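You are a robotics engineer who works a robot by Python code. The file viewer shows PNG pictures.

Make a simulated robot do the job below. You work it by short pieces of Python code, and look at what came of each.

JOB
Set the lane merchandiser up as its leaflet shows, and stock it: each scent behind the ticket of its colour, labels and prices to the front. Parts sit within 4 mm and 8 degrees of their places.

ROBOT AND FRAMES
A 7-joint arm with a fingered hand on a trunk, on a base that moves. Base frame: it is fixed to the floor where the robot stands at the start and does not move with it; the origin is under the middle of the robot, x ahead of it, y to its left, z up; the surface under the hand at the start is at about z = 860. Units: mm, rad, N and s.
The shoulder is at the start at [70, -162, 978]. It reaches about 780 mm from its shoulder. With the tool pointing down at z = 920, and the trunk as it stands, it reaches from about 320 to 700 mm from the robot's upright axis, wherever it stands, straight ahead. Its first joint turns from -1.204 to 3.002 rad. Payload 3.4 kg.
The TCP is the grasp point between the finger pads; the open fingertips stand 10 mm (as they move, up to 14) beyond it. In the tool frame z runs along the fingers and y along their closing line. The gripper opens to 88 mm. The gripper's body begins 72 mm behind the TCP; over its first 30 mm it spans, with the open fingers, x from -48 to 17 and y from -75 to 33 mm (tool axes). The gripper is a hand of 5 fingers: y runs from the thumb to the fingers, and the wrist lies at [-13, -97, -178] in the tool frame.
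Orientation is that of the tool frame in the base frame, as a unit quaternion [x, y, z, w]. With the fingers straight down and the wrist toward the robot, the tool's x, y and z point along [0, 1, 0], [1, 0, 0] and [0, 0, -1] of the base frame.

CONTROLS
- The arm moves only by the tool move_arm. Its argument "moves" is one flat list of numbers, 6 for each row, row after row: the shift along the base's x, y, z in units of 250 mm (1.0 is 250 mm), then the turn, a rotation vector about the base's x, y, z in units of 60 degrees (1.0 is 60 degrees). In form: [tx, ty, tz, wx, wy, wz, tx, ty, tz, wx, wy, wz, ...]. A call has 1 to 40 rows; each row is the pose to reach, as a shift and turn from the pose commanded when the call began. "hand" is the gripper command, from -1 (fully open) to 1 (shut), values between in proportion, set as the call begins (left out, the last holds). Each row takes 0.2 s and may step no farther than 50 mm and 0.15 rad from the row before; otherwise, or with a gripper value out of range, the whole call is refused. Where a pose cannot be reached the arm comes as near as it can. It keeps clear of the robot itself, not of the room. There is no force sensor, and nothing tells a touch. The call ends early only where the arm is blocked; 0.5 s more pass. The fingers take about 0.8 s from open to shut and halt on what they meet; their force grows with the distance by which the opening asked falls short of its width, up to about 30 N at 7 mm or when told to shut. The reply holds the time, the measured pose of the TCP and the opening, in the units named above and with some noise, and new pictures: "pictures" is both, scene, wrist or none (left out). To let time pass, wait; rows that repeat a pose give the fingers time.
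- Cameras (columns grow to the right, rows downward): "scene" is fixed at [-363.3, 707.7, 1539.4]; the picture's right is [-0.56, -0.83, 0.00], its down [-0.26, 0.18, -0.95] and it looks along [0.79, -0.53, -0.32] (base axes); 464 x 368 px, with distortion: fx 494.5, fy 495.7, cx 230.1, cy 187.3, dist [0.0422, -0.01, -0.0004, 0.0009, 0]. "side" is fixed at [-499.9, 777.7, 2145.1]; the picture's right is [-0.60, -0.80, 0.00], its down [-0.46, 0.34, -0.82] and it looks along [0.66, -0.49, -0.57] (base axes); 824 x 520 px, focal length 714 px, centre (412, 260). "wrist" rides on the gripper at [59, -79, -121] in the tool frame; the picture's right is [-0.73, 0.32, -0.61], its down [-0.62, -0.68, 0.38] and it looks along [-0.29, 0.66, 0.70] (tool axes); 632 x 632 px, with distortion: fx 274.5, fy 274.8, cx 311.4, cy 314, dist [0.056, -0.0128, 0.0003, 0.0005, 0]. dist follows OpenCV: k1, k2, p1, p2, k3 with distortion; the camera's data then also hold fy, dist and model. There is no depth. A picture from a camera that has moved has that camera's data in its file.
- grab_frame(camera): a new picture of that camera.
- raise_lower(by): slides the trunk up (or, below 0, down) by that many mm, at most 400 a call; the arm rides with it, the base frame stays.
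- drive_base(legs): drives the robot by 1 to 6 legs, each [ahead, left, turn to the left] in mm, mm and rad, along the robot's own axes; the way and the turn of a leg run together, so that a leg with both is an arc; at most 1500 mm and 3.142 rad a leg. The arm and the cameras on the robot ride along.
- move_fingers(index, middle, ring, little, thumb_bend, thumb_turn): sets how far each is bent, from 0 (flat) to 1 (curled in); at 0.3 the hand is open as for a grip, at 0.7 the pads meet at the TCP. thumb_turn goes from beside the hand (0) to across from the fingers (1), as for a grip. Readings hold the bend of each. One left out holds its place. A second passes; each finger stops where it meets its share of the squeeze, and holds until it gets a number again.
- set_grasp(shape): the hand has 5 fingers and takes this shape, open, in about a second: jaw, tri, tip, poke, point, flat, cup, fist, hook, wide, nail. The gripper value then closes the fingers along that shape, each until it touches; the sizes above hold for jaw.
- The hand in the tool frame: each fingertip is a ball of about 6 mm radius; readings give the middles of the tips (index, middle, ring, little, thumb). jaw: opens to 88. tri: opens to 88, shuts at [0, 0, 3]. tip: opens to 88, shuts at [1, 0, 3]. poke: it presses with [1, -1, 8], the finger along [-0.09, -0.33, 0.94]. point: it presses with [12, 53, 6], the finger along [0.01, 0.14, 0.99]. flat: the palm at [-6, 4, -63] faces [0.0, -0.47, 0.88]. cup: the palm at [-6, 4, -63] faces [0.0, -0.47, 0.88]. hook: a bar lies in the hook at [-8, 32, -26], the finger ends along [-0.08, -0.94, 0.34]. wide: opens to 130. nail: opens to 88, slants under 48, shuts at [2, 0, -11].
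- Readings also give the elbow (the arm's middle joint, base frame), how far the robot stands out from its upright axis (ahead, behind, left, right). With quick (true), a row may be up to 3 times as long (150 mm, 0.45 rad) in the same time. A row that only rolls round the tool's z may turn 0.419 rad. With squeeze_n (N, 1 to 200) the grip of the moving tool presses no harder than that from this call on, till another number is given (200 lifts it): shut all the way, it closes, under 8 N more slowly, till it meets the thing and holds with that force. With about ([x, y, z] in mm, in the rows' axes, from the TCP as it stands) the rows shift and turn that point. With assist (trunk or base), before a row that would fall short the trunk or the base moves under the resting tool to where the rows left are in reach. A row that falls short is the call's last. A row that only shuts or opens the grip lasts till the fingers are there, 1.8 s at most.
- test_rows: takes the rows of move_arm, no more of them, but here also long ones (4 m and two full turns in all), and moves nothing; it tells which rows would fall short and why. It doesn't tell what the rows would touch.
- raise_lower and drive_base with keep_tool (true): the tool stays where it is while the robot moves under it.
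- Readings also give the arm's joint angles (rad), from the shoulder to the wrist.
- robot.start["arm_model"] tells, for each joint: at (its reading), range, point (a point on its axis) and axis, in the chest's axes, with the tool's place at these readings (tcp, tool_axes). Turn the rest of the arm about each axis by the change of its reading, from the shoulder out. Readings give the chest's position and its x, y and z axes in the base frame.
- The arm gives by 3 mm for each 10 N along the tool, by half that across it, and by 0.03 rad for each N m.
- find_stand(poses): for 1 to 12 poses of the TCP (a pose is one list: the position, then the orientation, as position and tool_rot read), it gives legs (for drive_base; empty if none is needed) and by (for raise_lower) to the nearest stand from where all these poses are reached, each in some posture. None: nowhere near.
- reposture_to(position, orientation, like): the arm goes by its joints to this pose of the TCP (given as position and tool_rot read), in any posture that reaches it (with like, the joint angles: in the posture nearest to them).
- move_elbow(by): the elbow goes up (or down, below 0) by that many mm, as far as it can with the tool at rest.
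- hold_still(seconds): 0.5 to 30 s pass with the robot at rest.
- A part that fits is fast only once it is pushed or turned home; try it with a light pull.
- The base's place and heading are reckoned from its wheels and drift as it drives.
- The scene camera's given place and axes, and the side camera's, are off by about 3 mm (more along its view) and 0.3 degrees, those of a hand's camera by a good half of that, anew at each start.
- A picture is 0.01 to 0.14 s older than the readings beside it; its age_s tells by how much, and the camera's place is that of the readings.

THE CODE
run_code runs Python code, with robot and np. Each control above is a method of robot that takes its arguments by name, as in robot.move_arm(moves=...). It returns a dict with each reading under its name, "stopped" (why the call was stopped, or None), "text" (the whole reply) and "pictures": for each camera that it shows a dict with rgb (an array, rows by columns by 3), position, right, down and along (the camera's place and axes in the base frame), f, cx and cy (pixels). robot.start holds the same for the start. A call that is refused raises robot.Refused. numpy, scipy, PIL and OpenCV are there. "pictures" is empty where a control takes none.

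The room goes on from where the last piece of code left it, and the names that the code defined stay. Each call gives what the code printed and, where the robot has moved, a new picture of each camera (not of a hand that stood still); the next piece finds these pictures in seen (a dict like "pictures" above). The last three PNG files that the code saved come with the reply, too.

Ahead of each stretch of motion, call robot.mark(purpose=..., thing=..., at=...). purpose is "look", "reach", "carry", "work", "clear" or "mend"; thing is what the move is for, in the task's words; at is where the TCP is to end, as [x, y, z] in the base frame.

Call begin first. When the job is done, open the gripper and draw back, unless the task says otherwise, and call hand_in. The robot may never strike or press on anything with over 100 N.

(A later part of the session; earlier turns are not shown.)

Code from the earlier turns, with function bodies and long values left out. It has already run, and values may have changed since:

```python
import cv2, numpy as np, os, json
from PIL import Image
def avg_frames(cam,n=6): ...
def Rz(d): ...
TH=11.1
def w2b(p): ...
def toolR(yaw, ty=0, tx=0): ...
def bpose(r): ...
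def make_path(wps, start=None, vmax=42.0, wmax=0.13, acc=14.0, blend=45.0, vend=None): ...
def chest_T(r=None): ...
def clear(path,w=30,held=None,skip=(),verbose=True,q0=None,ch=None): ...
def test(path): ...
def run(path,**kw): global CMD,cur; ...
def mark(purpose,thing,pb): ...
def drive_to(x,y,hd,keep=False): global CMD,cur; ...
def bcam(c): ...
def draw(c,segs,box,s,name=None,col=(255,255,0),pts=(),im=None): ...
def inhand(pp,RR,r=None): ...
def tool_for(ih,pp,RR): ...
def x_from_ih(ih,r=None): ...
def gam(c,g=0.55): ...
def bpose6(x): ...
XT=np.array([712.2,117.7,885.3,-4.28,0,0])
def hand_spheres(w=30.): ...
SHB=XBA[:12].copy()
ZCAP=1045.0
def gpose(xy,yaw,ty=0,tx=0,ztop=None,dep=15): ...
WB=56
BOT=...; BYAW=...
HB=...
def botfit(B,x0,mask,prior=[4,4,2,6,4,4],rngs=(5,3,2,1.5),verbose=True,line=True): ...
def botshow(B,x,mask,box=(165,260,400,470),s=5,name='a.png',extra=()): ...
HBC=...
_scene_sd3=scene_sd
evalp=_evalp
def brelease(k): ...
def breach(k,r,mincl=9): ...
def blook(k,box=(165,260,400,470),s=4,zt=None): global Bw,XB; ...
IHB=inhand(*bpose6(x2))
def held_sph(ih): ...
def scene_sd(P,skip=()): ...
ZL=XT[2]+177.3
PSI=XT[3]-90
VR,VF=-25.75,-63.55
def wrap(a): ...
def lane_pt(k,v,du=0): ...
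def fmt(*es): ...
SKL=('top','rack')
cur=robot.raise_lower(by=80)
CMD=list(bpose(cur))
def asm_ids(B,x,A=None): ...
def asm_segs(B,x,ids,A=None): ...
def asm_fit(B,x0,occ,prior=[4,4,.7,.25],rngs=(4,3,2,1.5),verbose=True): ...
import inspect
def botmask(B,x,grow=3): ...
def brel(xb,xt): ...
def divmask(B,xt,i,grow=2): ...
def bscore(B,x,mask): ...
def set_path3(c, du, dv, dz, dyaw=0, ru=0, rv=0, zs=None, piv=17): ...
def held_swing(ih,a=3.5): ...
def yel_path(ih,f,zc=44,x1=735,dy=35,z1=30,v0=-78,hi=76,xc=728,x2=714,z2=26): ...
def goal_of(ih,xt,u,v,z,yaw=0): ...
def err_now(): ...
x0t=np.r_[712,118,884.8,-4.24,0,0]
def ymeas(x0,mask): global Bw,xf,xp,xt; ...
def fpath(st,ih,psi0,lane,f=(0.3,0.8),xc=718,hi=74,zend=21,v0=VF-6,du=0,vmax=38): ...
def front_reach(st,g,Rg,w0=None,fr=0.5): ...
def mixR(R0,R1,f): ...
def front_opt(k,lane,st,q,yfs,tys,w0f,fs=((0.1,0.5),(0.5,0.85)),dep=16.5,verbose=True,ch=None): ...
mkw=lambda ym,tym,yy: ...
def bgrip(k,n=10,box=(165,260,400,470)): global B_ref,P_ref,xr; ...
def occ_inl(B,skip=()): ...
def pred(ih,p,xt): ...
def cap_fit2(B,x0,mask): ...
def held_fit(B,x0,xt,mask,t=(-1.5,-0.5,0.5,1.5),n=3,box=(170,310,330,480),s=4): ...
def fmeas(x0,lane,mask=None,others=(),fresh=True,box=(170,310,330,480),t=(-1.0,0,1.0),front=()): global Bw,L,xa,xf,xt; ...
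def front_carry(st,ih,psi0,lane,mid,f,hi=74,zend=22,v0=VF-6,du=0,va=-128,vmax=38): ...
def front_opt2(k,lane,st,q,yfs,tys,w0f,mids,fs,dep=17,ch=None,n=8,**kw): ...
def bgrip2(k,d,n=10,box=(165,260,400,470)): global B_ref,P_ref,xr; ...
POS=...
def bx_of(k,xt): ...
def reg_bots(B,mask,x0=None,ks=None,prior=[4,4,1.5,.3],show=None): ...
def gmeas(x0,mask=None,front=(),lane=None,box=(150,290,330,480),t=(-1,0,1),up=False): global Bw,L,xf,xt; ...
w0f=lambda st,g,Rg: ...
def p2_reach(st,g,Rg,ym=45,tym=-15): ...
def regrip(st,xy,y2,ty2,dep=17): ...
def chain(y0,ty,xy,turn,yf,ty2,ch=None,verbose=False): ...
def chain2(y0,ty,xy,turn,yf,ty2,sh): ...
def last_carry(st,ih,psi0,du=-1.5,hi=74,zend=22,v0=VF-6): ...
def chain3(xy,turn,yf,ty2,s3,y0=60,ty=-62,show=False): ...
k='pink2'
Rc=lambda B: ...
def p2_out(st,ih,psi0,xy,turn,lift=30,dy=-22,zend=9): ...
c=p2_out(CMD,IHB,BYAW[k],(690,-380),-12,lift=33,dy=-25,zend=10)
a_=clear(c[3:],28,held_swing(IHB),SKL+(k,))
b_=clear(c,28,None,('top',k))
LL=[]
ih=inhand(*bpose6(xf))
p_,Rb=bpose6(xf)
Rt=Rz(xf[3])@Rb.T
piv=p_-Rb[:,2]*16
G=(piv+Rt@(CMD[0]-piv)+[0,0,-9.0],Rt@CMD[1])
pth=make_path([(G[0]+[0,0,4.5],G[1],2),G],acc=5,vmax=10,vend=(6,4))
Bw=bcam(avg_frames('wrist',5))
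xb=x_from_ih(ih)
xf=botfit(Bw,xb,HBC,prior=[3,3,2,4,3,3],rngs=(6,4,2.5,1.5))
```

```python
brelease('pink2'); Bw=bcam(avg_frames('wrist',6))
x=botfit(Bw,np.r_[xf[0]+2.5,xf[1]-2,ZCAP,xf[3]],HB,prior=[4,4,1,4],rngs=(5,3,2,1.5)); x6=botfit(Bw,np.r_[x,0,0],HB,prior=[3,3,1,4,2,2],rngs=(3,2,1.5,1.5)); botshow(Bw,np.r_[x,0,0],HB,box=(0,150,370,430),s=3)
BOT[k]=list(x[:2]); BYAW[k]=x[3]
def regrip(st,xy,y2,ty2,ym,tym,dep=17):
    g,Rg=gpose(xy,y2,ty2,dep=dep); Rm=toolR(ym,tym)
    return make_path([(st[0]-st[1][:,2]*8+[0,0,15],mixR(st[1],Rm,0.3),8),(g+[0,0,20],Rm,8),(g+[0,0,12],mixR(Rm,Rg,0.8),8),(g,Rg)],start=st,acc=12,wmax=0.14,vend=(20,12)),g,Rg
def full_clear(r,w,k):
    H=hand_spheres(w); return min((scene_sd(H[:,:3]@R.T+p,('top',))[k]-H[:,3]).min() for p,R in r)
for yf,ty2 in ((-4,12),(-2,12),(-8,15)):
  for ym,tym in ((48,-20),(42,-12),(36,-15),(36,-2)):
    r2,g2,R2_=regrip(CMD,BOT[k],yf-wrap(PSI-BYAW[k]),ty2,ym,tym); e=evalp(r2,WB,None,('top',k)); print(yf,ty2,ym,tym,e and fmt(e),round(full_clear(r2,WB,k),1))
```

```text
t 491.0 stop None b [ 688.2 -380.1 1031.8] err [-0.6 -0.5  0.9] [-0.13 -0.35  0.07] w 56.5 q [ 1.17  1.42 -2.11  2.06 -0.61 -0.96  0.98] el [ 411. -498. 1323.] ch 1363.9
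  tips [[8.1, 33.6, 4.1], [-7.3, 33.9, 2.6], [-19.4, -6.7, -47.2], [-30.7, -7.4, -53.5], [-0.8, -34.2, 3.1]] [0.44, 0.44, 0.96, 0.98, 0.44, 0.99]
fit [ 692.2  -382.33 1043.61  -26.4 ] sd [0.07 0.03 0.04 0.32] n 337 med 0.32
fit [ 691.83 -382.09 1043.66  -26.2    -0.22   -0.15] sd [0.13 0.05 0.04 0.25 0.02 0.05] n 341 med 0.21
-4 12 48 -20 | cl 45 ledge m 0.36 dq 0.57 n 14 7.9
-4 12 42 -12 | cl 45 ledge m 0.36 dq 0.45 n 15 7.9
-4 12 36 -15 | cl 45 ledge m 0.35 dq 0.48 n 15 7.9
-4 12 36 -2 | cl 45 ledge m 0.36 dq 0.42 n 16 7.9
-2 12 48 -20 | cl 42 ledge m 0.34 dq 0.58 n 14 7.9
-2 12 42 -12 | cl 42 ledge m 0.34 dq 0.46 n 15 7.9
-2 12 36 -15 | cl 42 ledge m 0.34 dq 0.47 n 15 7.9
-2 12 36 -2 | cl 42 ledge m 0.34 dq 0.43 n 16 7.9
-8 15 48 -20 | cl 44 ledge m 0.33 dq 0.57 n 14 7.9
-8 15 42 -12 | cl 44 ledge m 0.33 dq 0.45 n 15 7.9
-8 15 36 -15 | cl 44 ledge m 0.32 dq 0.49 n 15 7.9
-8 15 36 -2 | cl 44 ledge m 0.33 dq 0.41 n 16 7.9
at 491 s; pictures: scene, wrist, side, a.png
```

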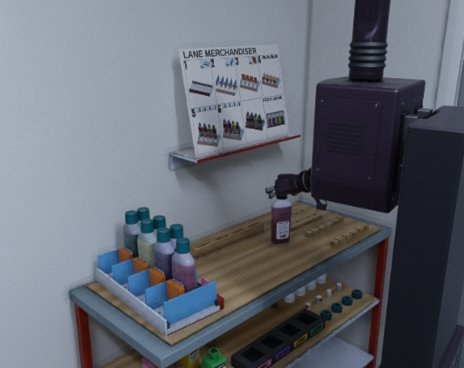

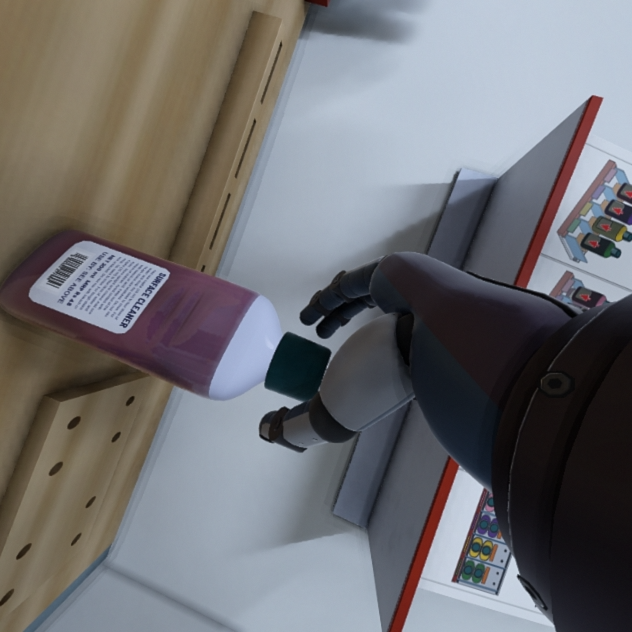

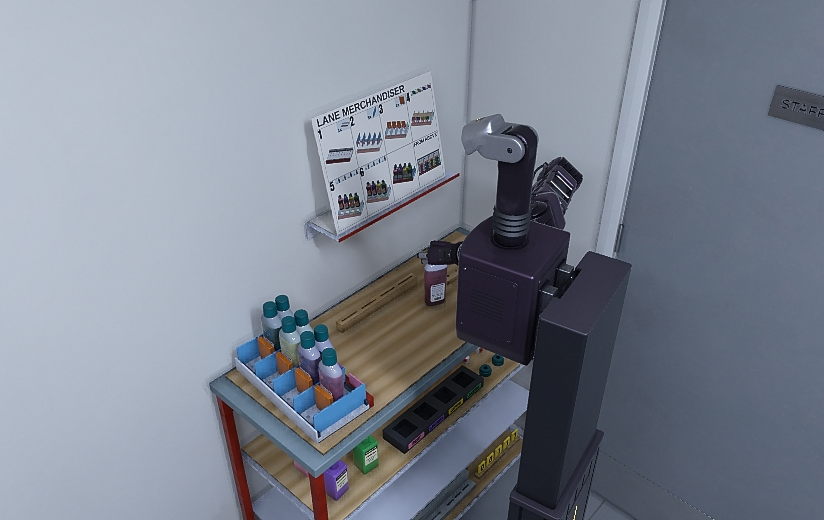

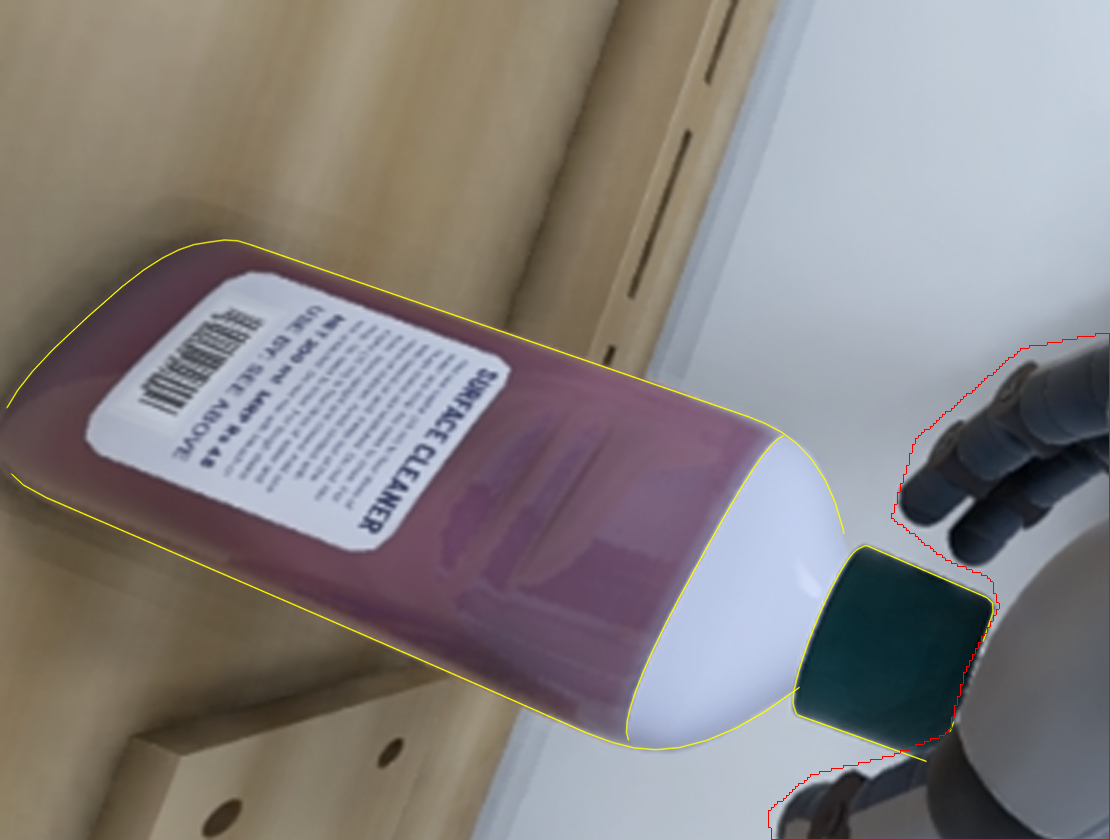

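```python
def regrip(st,xy,y2,ty2,ym,tym,dep=17.5):
    g,Rg=gpose(xy,y2,ty2,dep=dep); Rm=toolR(ym,tym)
    return make_path([(st[0]-st[1][:,2]*6+[0,0,15],mixR(st[1],Rm,0.3),8),(g+[0,0,21],Rm,8),(g+[0,0,13],mixR(Rm,Rg,0.8),8),(g,Rg)],start=st,acc=12,wmax=0.125,vend=(20,12)),g,Rg
r2,g2,R2_=regrip(CMD,BOT[k],-2-wrap(PSI-BYAW[k]),12,42,-12); print(full_clear(r2,WB,k))
if breach(k,r2): d=blook(k,box=(165,260,400,500))
```

```text
7.537811631587962
{'cl': 42, 'k': 'ledge', 'm': np.float64(0.34), 'dq': np.float64(0.42), 'q2': np.float64(1.57), 'n': 13, 'qe': array([ 1.32,  1.24, -1.86,  1.12,  2.51, -1.08, -1.43])}
rows 16 clear: hand-ledge 42@15, hand-leaf 60@15, arm-ledge 84@15, arm-leaf 95@15, hand-batten 137@15, hand-rack 140@15
  min margin 0.34, max dq 0.42 q end [ 1.32  1.24 -1.86  1.12  2.51 -1.08 -1.43] elbow [ 467. -470. 1324.]
  test: every row is in reach
t 494.5 stop None b [ 694.7 -383.1 1030.8] err [ 2.  -0.5  0.4] [-0.    0.02 -0.25] w 56.5 q [ 1.3   1.24 -1.84  1.13  2.5  -1.06 -1.43] el [ 466. -467. 1326.] ch 1365.4
cap [ 691.2 -380.4 1045. ] 0.58
fit [ 690.53 -380.54 1044.91  -26.01] sd [0.06 0.07 0.19 0.24] n 154 med 0.16
grip point in tool [4.2 0.6 0.8]
at 495 s; pictures: scene, wrist, side, a.png
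```

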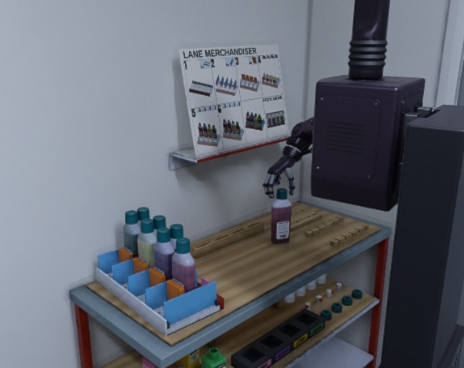

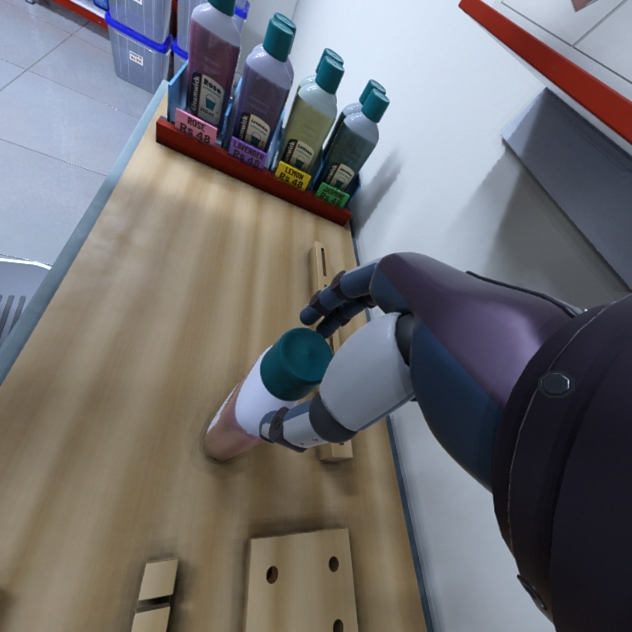

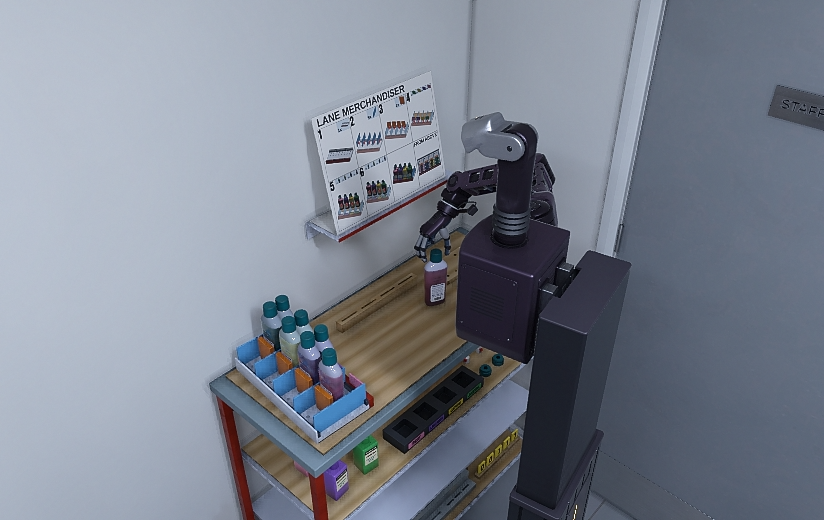

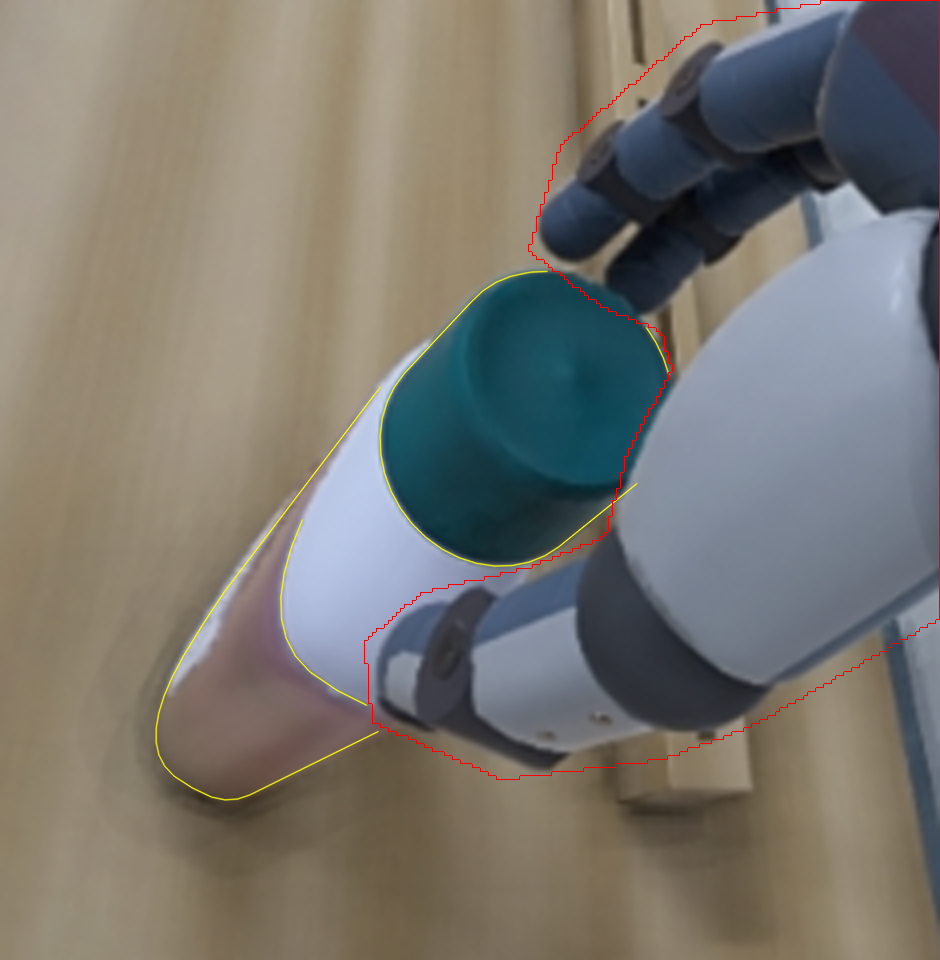

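```python
ok=bgrip2('pink2',np.array([3.5,0.2,0.6]),box=(165,260,400,500)); print(ok)
o_,Rch_=chest_T()
for s3 in ((-110,200,35),(-100,190,35),(-110,200,0)):
    s3=np.array(s3,float); ch_=(o_+s3,Rch_); st=(CMD[0]+s3*[1,1,0]+[0,0,35],CMD[1]); c2=last_carry(st,IHB,BYAW[k]); m=len(c2)-6; fin=tool_for(IHB,np.r_[lane_pt(0,VF),ZL],Rz(PSI))
    e4=evalp(c2[:m],28,held_sph(IHB),SKL+(k,),None,ch_); e5=evalp(c2[m:]+[fin],46,None,('top',k),e4['qe'],ch_); print(s3,fmt(e4,e5))
h=cur['robot x, y, heading']; print(w2b([h[0],h[1],0]).round(1),np.degrees(h[2])-TH)
```

```text
t 495.8 stop None b [ 691.3 -380.1 1031. ] err [ 0.9 -0.2  0.4] [-0.11  0.05 -0.24] w 28.6 q [ 1.3   1.25 -1.84  1.16  2.48 -1.05 -1.41] el [ 464. -470. 1326.] ch 1365.4
[[7.7, 17.5, 4.1], [-7.5, 19.1, 4.5], [-20.9, -6.0, -46.8], [-31.2, -6.8, -53.0], [-0.3, -24.6, 2.9]]
fit [ 690.89 -379.85 1046.53  -25.85   -0.06   -0.13] sd [0.05 0.06 0.06 0.22 0.05 0.05] n 139 med 0.16
[ 690.5 -380.5 1044.9  -26.     0.     0. ] [ 690.9 -379.8 1046.5  -25.9   -0.1   -0.1]
True
[-110.  200.   35.] | cl 23 div1 m 0.37 dq 0.46 n 11 | cl 17 purp1 m 0.35 dq 0.19 n 7
[-100.  190.   35.] | cl 23 div1 m 0.35 dq 0.47 n 11 | cl 17 purp1 m 0.30 dq 0.19 n 7
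[-110.  200.    0.] | cl 23 div1 m 0.32 dq 0.38 n 11 | cl 17 purp1 m 0.30 dq 0.21 n 7
[202.9 -64.6   0. ] 10.156734199353542
at 496 s; pictures: scene, wrist, side, g.png
```

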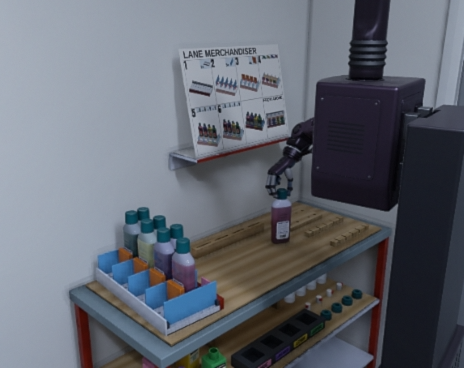

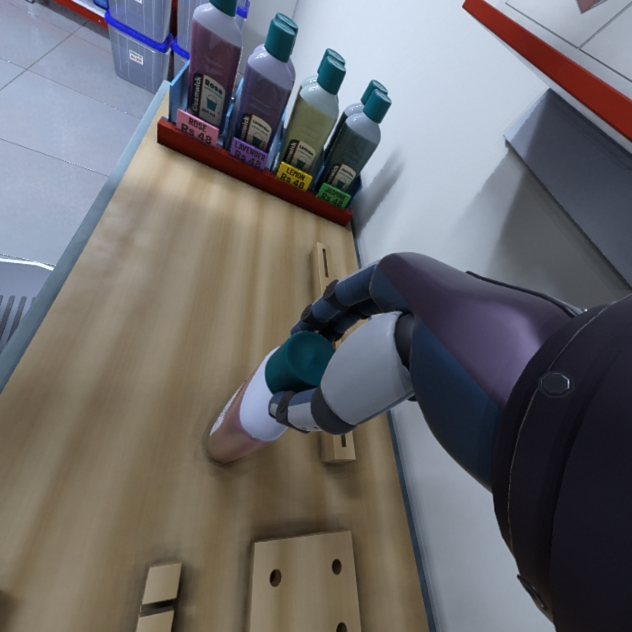

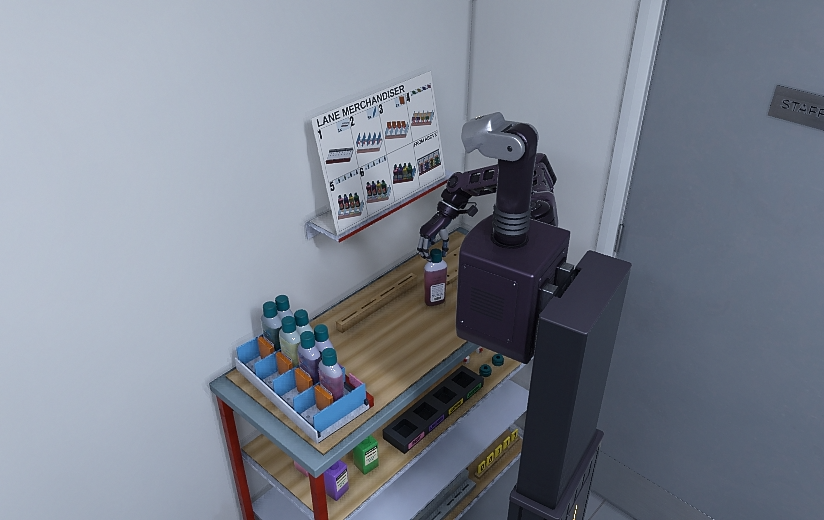

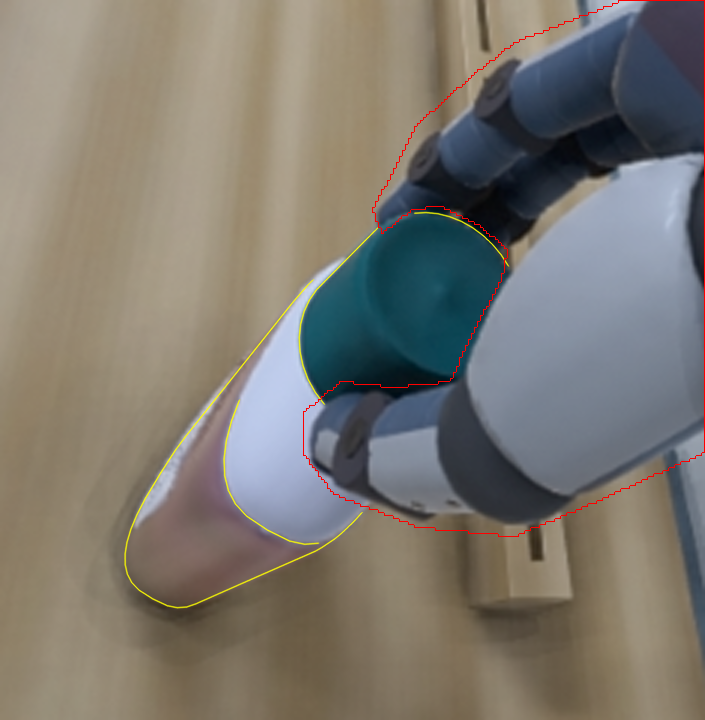

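```python
mark('carry','Rose bottle',fin[0])
cur=robot.raise_lower(by=35); CMD=list(bpose(cur)); print(cur['stopped'],CMD[0].round(1),cur['grip_width'])
if not cur['stopped'] and 22<cur['grip_width']<32:
    drive_to(202.9-110,-64.6+200,10.16); print(cur['stopped'],CMD[0].round(1),cur['grip_width'])
    Bw=bcam(avg_frames('wrist',5)); xb=x_from_ih(IHB); print(xb.round(1)); botshow(Bw,xb,HBC,box=(0,0,420,500),s=2.5,extra=asm_segs(Bw,x0t,asm_ids(Bw,x0t)))
```

```text
None [ 691.6 -380.8 1065.6] 26.2
t 499.2 stop None p [ 603.3  -60.5 1065.6] b [ 580.4 -175.5 1065.6] w 26.1 q [ 1.32  1.25 -1.85  1.16  2.49 -1.05 -1.41] el_b [ 355. -269. 1358.] chest [  64.  152. 1400.]
  base [ 89.9 139.4   0. ] 10.1
None [ 580.4 -175.5 1065.6] 26.1
[ 580.  -175.3 1080.4  -25.9   -0.    -0.1]
at 499 s; pictures: scene, wrist, side, a.png
```

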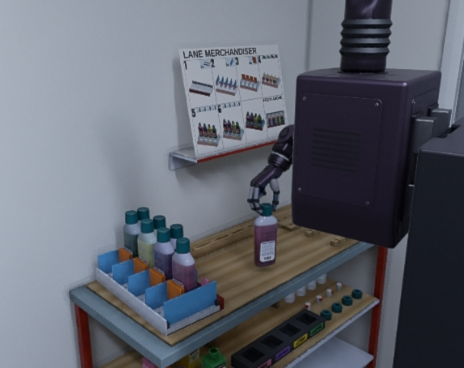

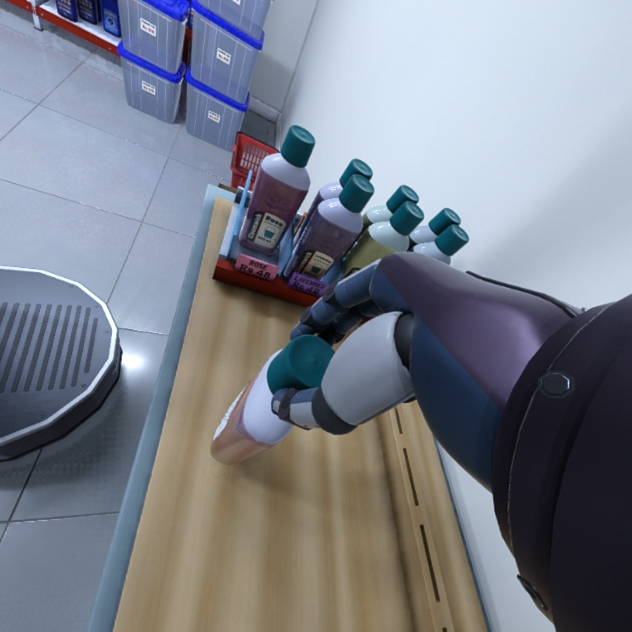

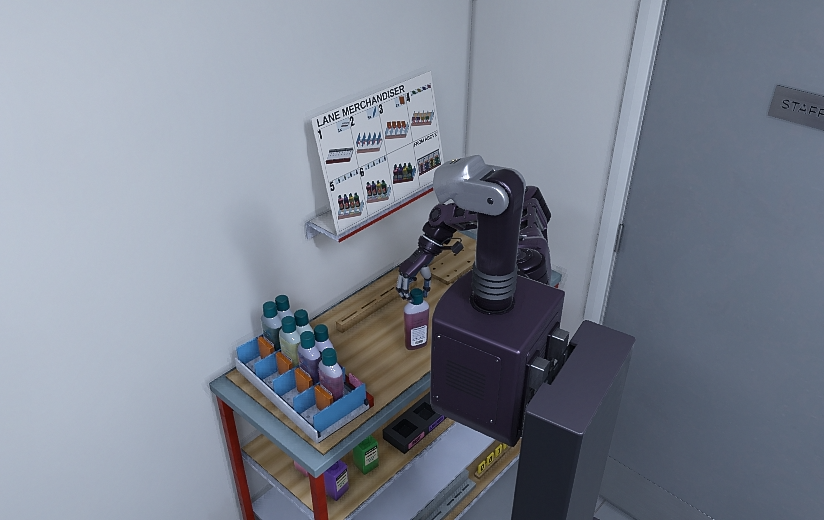

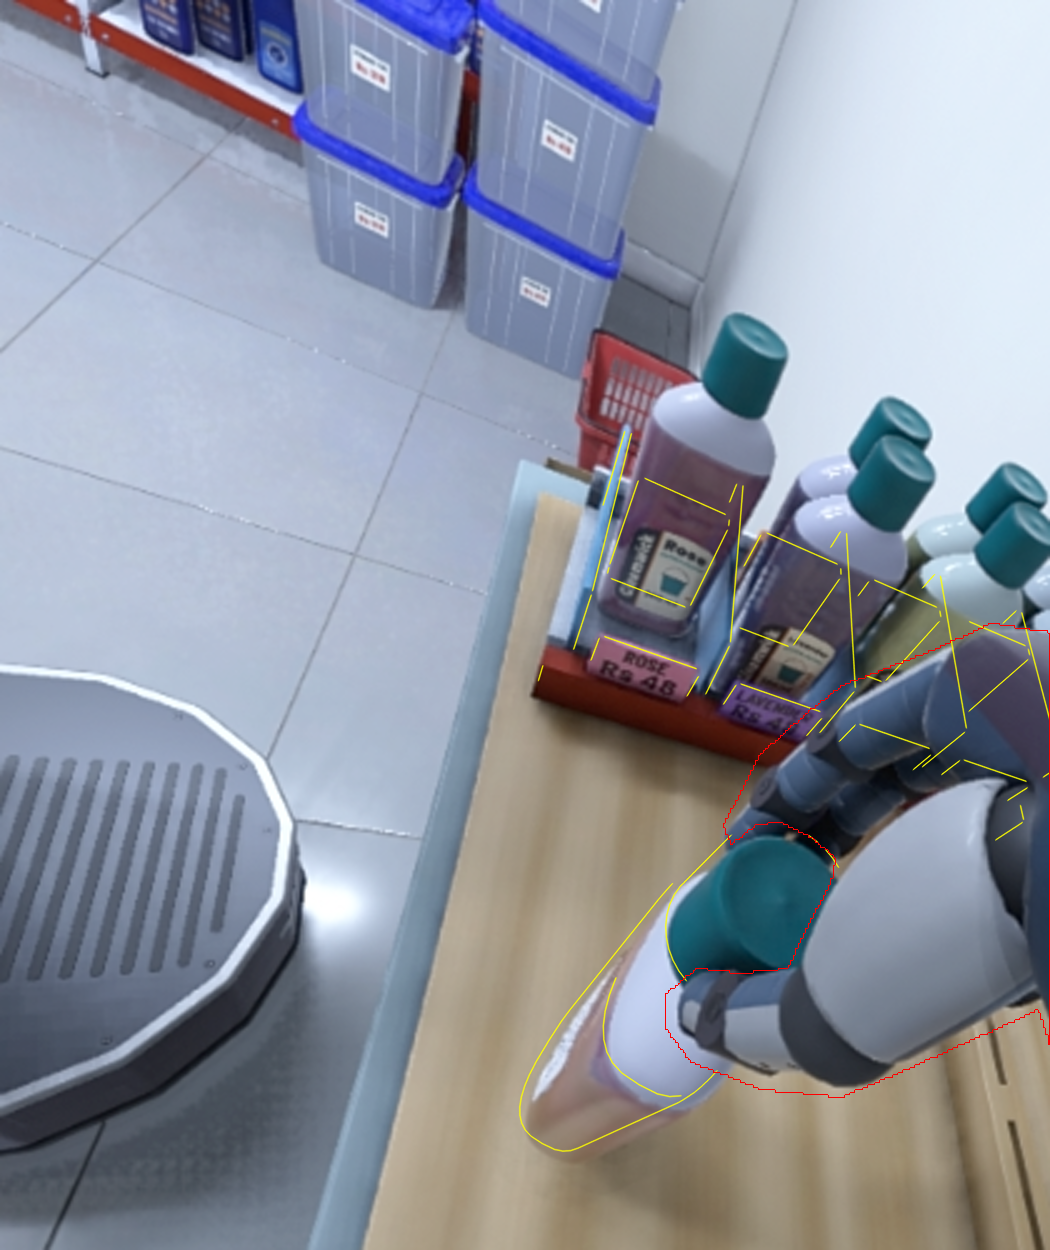

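```python
xt=reg_bots(Bw,HBC|botmask(Bw,xb,3),show=(200,100,480,320),prior=[5,5,.3,.5]); print(xt.round(2))
occ=HBC|botmask(Bw,xb,4)
for j in POS: occ|=botmask(Bw,bx_of(j,xt),2)
xa=asm_fit(Bw,xt,occ,prior=[4,4,.05,.05],rngs=(2,1.5))
L=held_fit(Bw,xb+[0,0,-1,0,0,0],xt,HBC,t=(-2,-1,0,1,2),box=(190,320,345,490),n=2)
```

```text
fit [710.4  120.33 884.06  -4.03] sd [0.08 0.12 0.06 0.03] n 913 med 0.18
[710.4  120.33 884.06  -4.03   0.     0.  ]
fit [711.33 121.54 884.07  -4.02] sd [0.12 0.17 0.03 0.03] n 59 med 0.15
cap [ 581.3 -177.5] 0.79
104 [ 580.7 -177.6 1079.4  -25.3   -0.2   -0.9] cap [-108.4 -306.3  195.3] base [-106.  -307.8   18.1] yaw 68.7
93 [ 580.5 -178.1 1079.4  -25.     0.5   -0.9] cap [-108.6 -306.8  195.3] base [-105.5 -306.2   18.1] yaw 69.1
86 [ 580.3 -178.6 1079.4  -24.8    1.3   -0.8] cap [-108.8 -307.3  195.3] base [-104.9 -304.5   18.1] yaw 69.3
85 [ 580.2 -177.8 1079.4  -26.3    0.4   -1.7] cap [-108.9 -306.6  195.3] base [-103.6 -307.4   18.1] yaw 67.8
84 [ 580.  -178.  1079.4  -26.4    0.8   -2. ] cap [-109.1 -306.7  195.3] base [-102.6 -306.6   18.2] yaw 67.6
at 499 s; pictures: b.png, a.png
```

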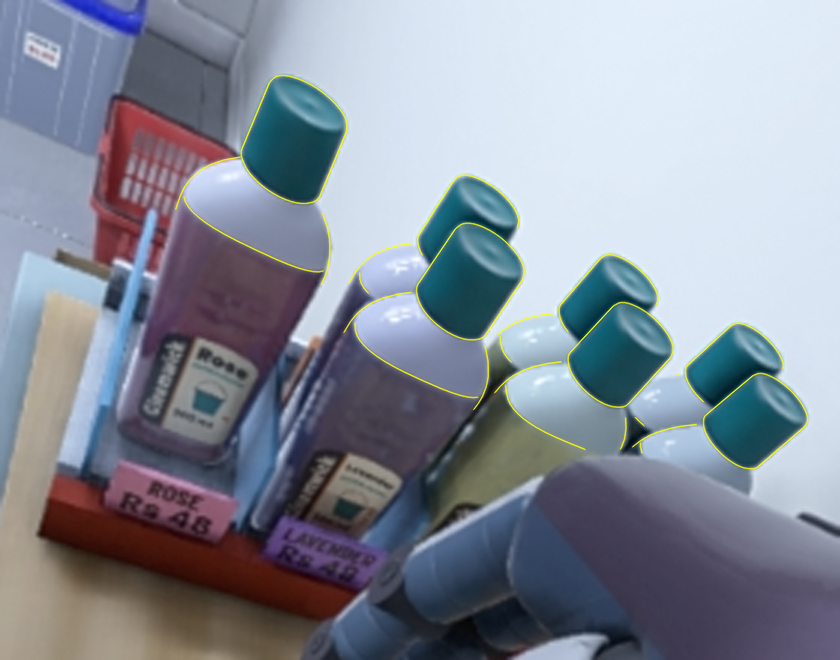

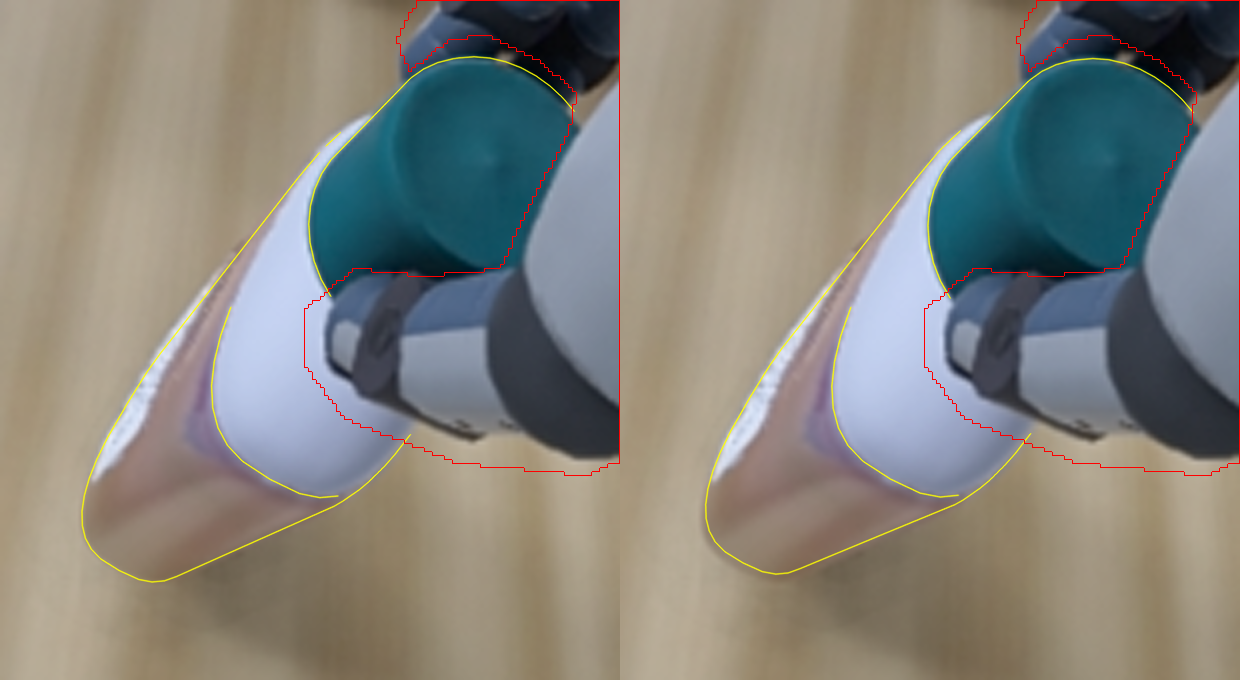

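```python
XT_old=XT.copy(); XT=np.r_[710.3,120.6,886.2,-4.05,0,0]; PSI=XT[3]-90; x0t=np.r_[710.6,120.6,884.5,-4.05,0,0]
for j in POS: b_=bx_of(j,XT); BOT[j]=list(b_[:2]); BYAW[j]=b_[3]
xf=L[0][1].copy(); xf[4:]*=0.7; IHB=inhand(*bpose6(xf)); BYAW[k]=xf[3]; BOT[k]=list(xf[:2])
def last_carry(st,ih,psi0,du=-1.5,hi=74,zend=22,v0=VF-6):
    turn=wrap(PSI-psi0); P=lambda xy,fr,z: tool_for(ih,np.r_[xy,z],Rz(psi0+turn*fr))
    w=[P(lane_pt(0,-135,du+2),0.85,ZL+hi)+(30,),P(lane_pt(0,v0,du),1,ZL+hi)+(16,),P(lane_pt(0,v0,du),1,ZL+zend)]
    return make_path(w,start=st,acc=10,vmax=34,wmax=0.105,vend=(55,16))
c=last_carry(CMD,IHB,BYAW[k],du=-1.0); cl=clear(c,28,held_sph(IHB),SKL+(k,)); cl2=clear(c[:-6],28,held_swing(IHB,2),SKL+(k,))
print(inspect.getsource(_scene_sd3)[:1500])
test(c)
```

```text
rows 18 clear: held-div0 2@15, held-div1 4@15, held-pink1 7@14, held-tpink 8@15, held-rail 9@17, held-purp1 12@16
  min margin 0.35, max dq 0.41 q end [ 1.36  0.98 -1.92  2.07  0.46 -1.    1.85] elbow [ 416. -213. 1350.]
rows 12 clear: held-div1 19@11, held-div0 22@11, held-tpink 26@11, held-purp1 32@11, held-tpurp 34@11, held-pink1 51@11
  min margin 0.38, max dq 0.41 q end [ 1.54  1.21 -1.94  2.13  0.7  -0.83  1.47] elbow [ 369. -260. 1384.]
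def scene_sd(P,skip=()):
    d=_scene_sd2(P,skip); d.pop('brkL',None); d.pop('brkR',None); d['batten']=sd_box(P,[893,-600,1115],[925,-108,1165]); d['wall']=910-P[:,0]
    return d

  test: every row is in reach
at 499 s; pictures: scene, wrist, side
```

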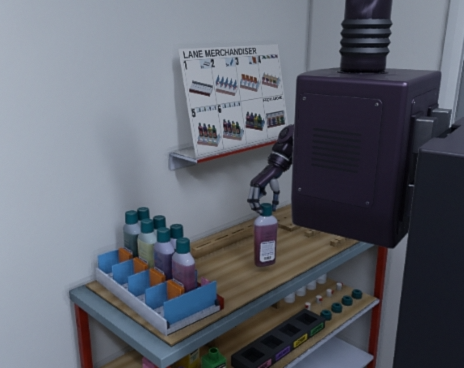

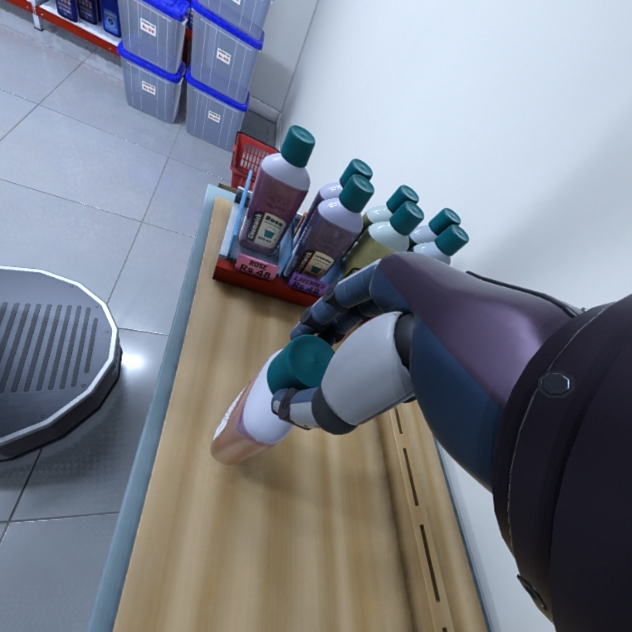

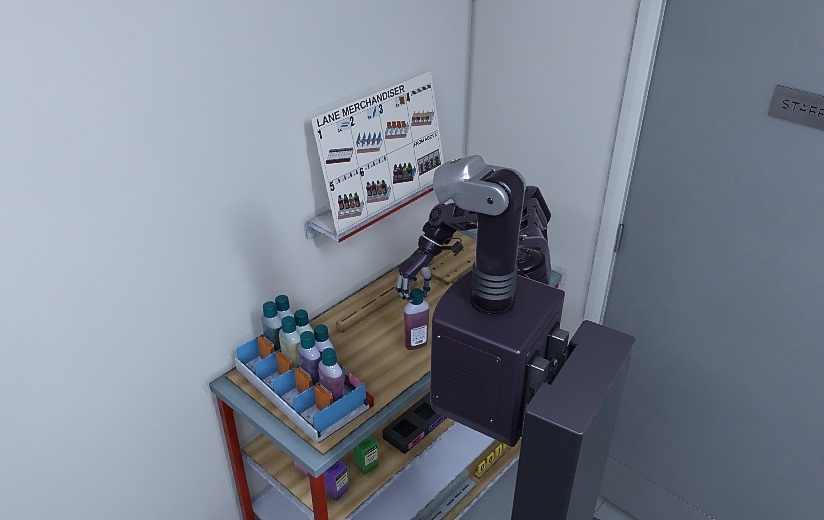

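```python
mark('carry','Rose bottle',tool_for(IHB,np.r_[lane_pt(0,VF),ZL],Rz(PSI))[0]); run(c); print(cur['fingertips'])
xb=x_from_ih(IHB); print(xb.round(1)); gmeas(xb,lane=0,box=(180,310,350,500),t=(-1.5,-.5,.5,1.5))
```

```text
t 503.1 stop None b [ 590.1   61.6 1072.3] err [0.2 0.9 0.5] [0.   0.32 0.09] w 26.4 q [ 1.37  0.98 -1.92  2.08  0.46 -1.    1.85] el [ 415. -211. 1350.] ch 1399.7
[[6.6, 15.6, 2.9], [-7.7, 18.9, 3.5], [-20.7, -5.0, -55.2], [-31.1, -3.7, -58.7], [-0.5, -21.6, 1.3]]
[ 588.3   60.4 1086.1  -94.    -0.3   -0. ]
fit [712.54 119.83 884.41  -4.2 ] sd [0.05 0.03 0.05 0.02] n 684 med 0.21
cap [586.9  59.4] 0.47
99 [ 586.1   59.7 1086.1  -93.7    1.9    0.4] cap [-121.7  -69.2  201.6] base [-115.8  -67.8   24.5] yaw 0.5
88 [ 586.4   59.4 1086.   -93.7    1.4    0.9] cap [-121.4  -69.5  201.6] base [-117.1  -66.7   24.5] yaw 0.5
76 [ 586.9   59.4 1086.   -93.3   -0.1    0.9] cap [-120.9  -69.4  201.6] base [-121.3  -66.5   24.4] yaw 0.9
74 [ 586.3   60.5 1086.   -96.4    1.8   -1.3] cap [-121.6  -68.4  201.6] base [-116.2  -72.7   24.5] yaw -2.2
73 [ 586.1   60.5 1086.   -97.2    1.8   -1.4] cap [-121.7  -68.4  201.6] base [-116.4  -73.1   24.5] yaw -3.0
at 503 s; pictures: scene, wrist, side, a.png
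```

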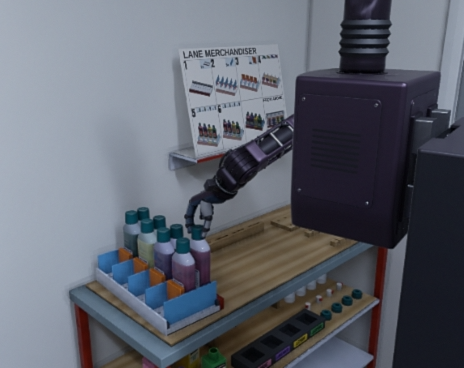

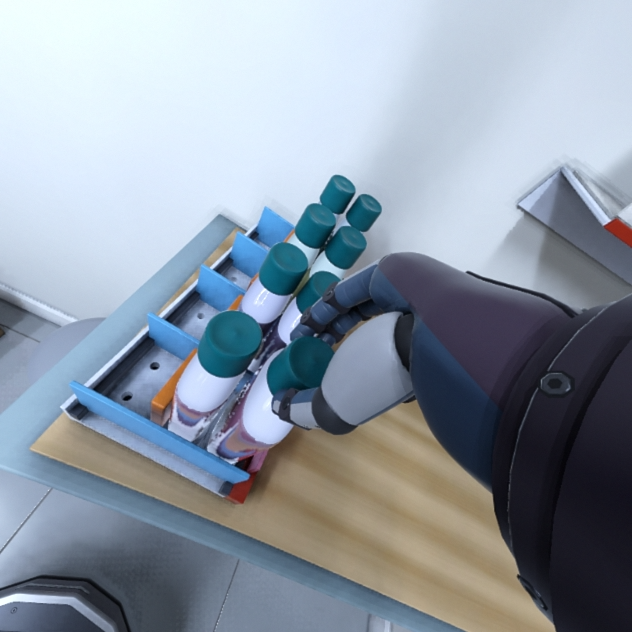

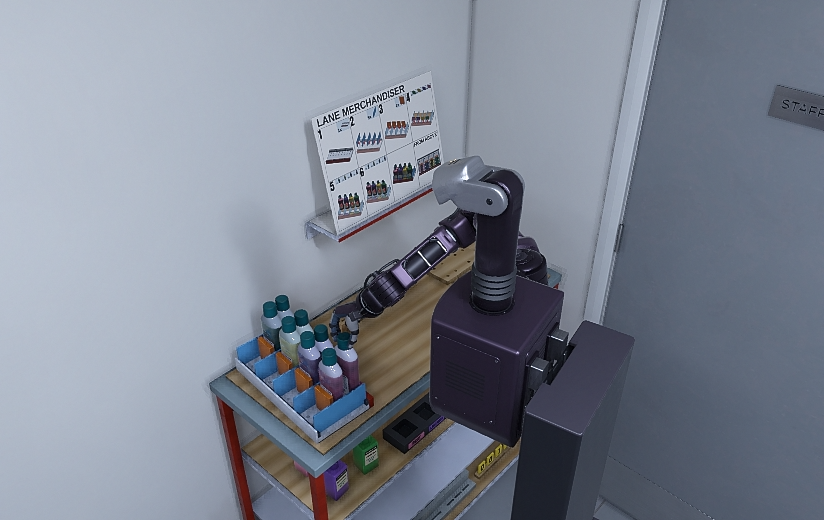

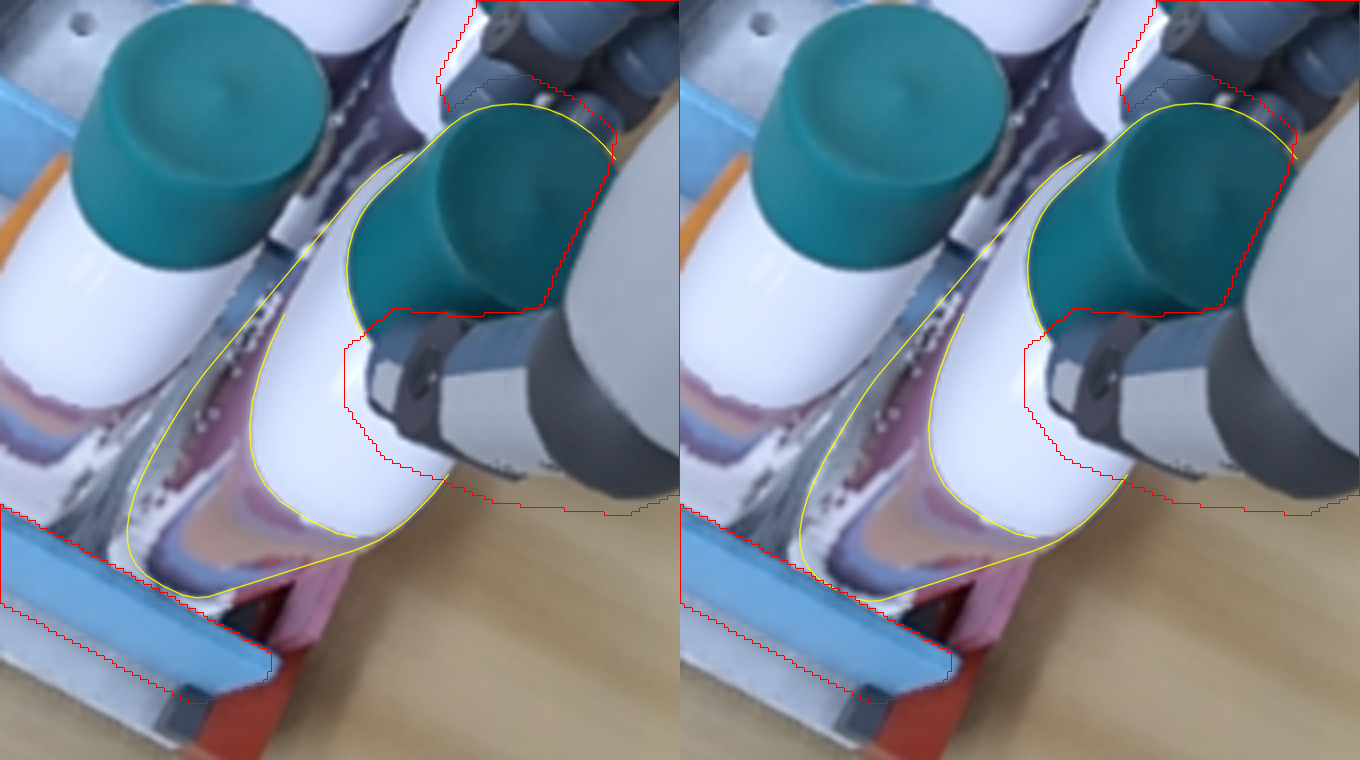

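```python
mk=HBC|divmask(Bw,xt,0,0); c0=L[0][1]
cands=[np.r_[586.9,59.4,1086,-94,a,b] for a,b in ((-0.1,0.9),(-0.5,0.4),(-1.2,0.6))]
for x in cands: print([np.round(a,1) for a in brel(x,xt)])
bx=(195,385,300,480); ims=[botshow(Bw,x,mk,box=bx,s=6,name=None) for x in cands]
Image.fromarray(np.hstack(ims)).save('a.png')
Image.fromarray(gam(Bw,.8)['rgb'][385:480,195:300].astype(np.uint8)).resize((945,855),Image.BICUBIC).save('b.png')
draw(gam(Bw,.8),asm_segs(Bw,xt,asm_ids(Bw,xt)),(40,280,320,520),4,'c.png');
```

```text
[array([-120.9,  -69.5,  201.6]), array([-121.2,  -66.7,   24.4]), np.float64(0.2)]
[array([-120.9,  -69.5,  201.6]), array([-122.4,  -68.2,   24.4]), np.float64(0.2)]
[array([-120.9,  -69.5,  201.6]), array([-124.6,  -67.6,   24.4]), np.float64(0.2)]
at 503 s; pictures: a.png, b.png, c.png
```

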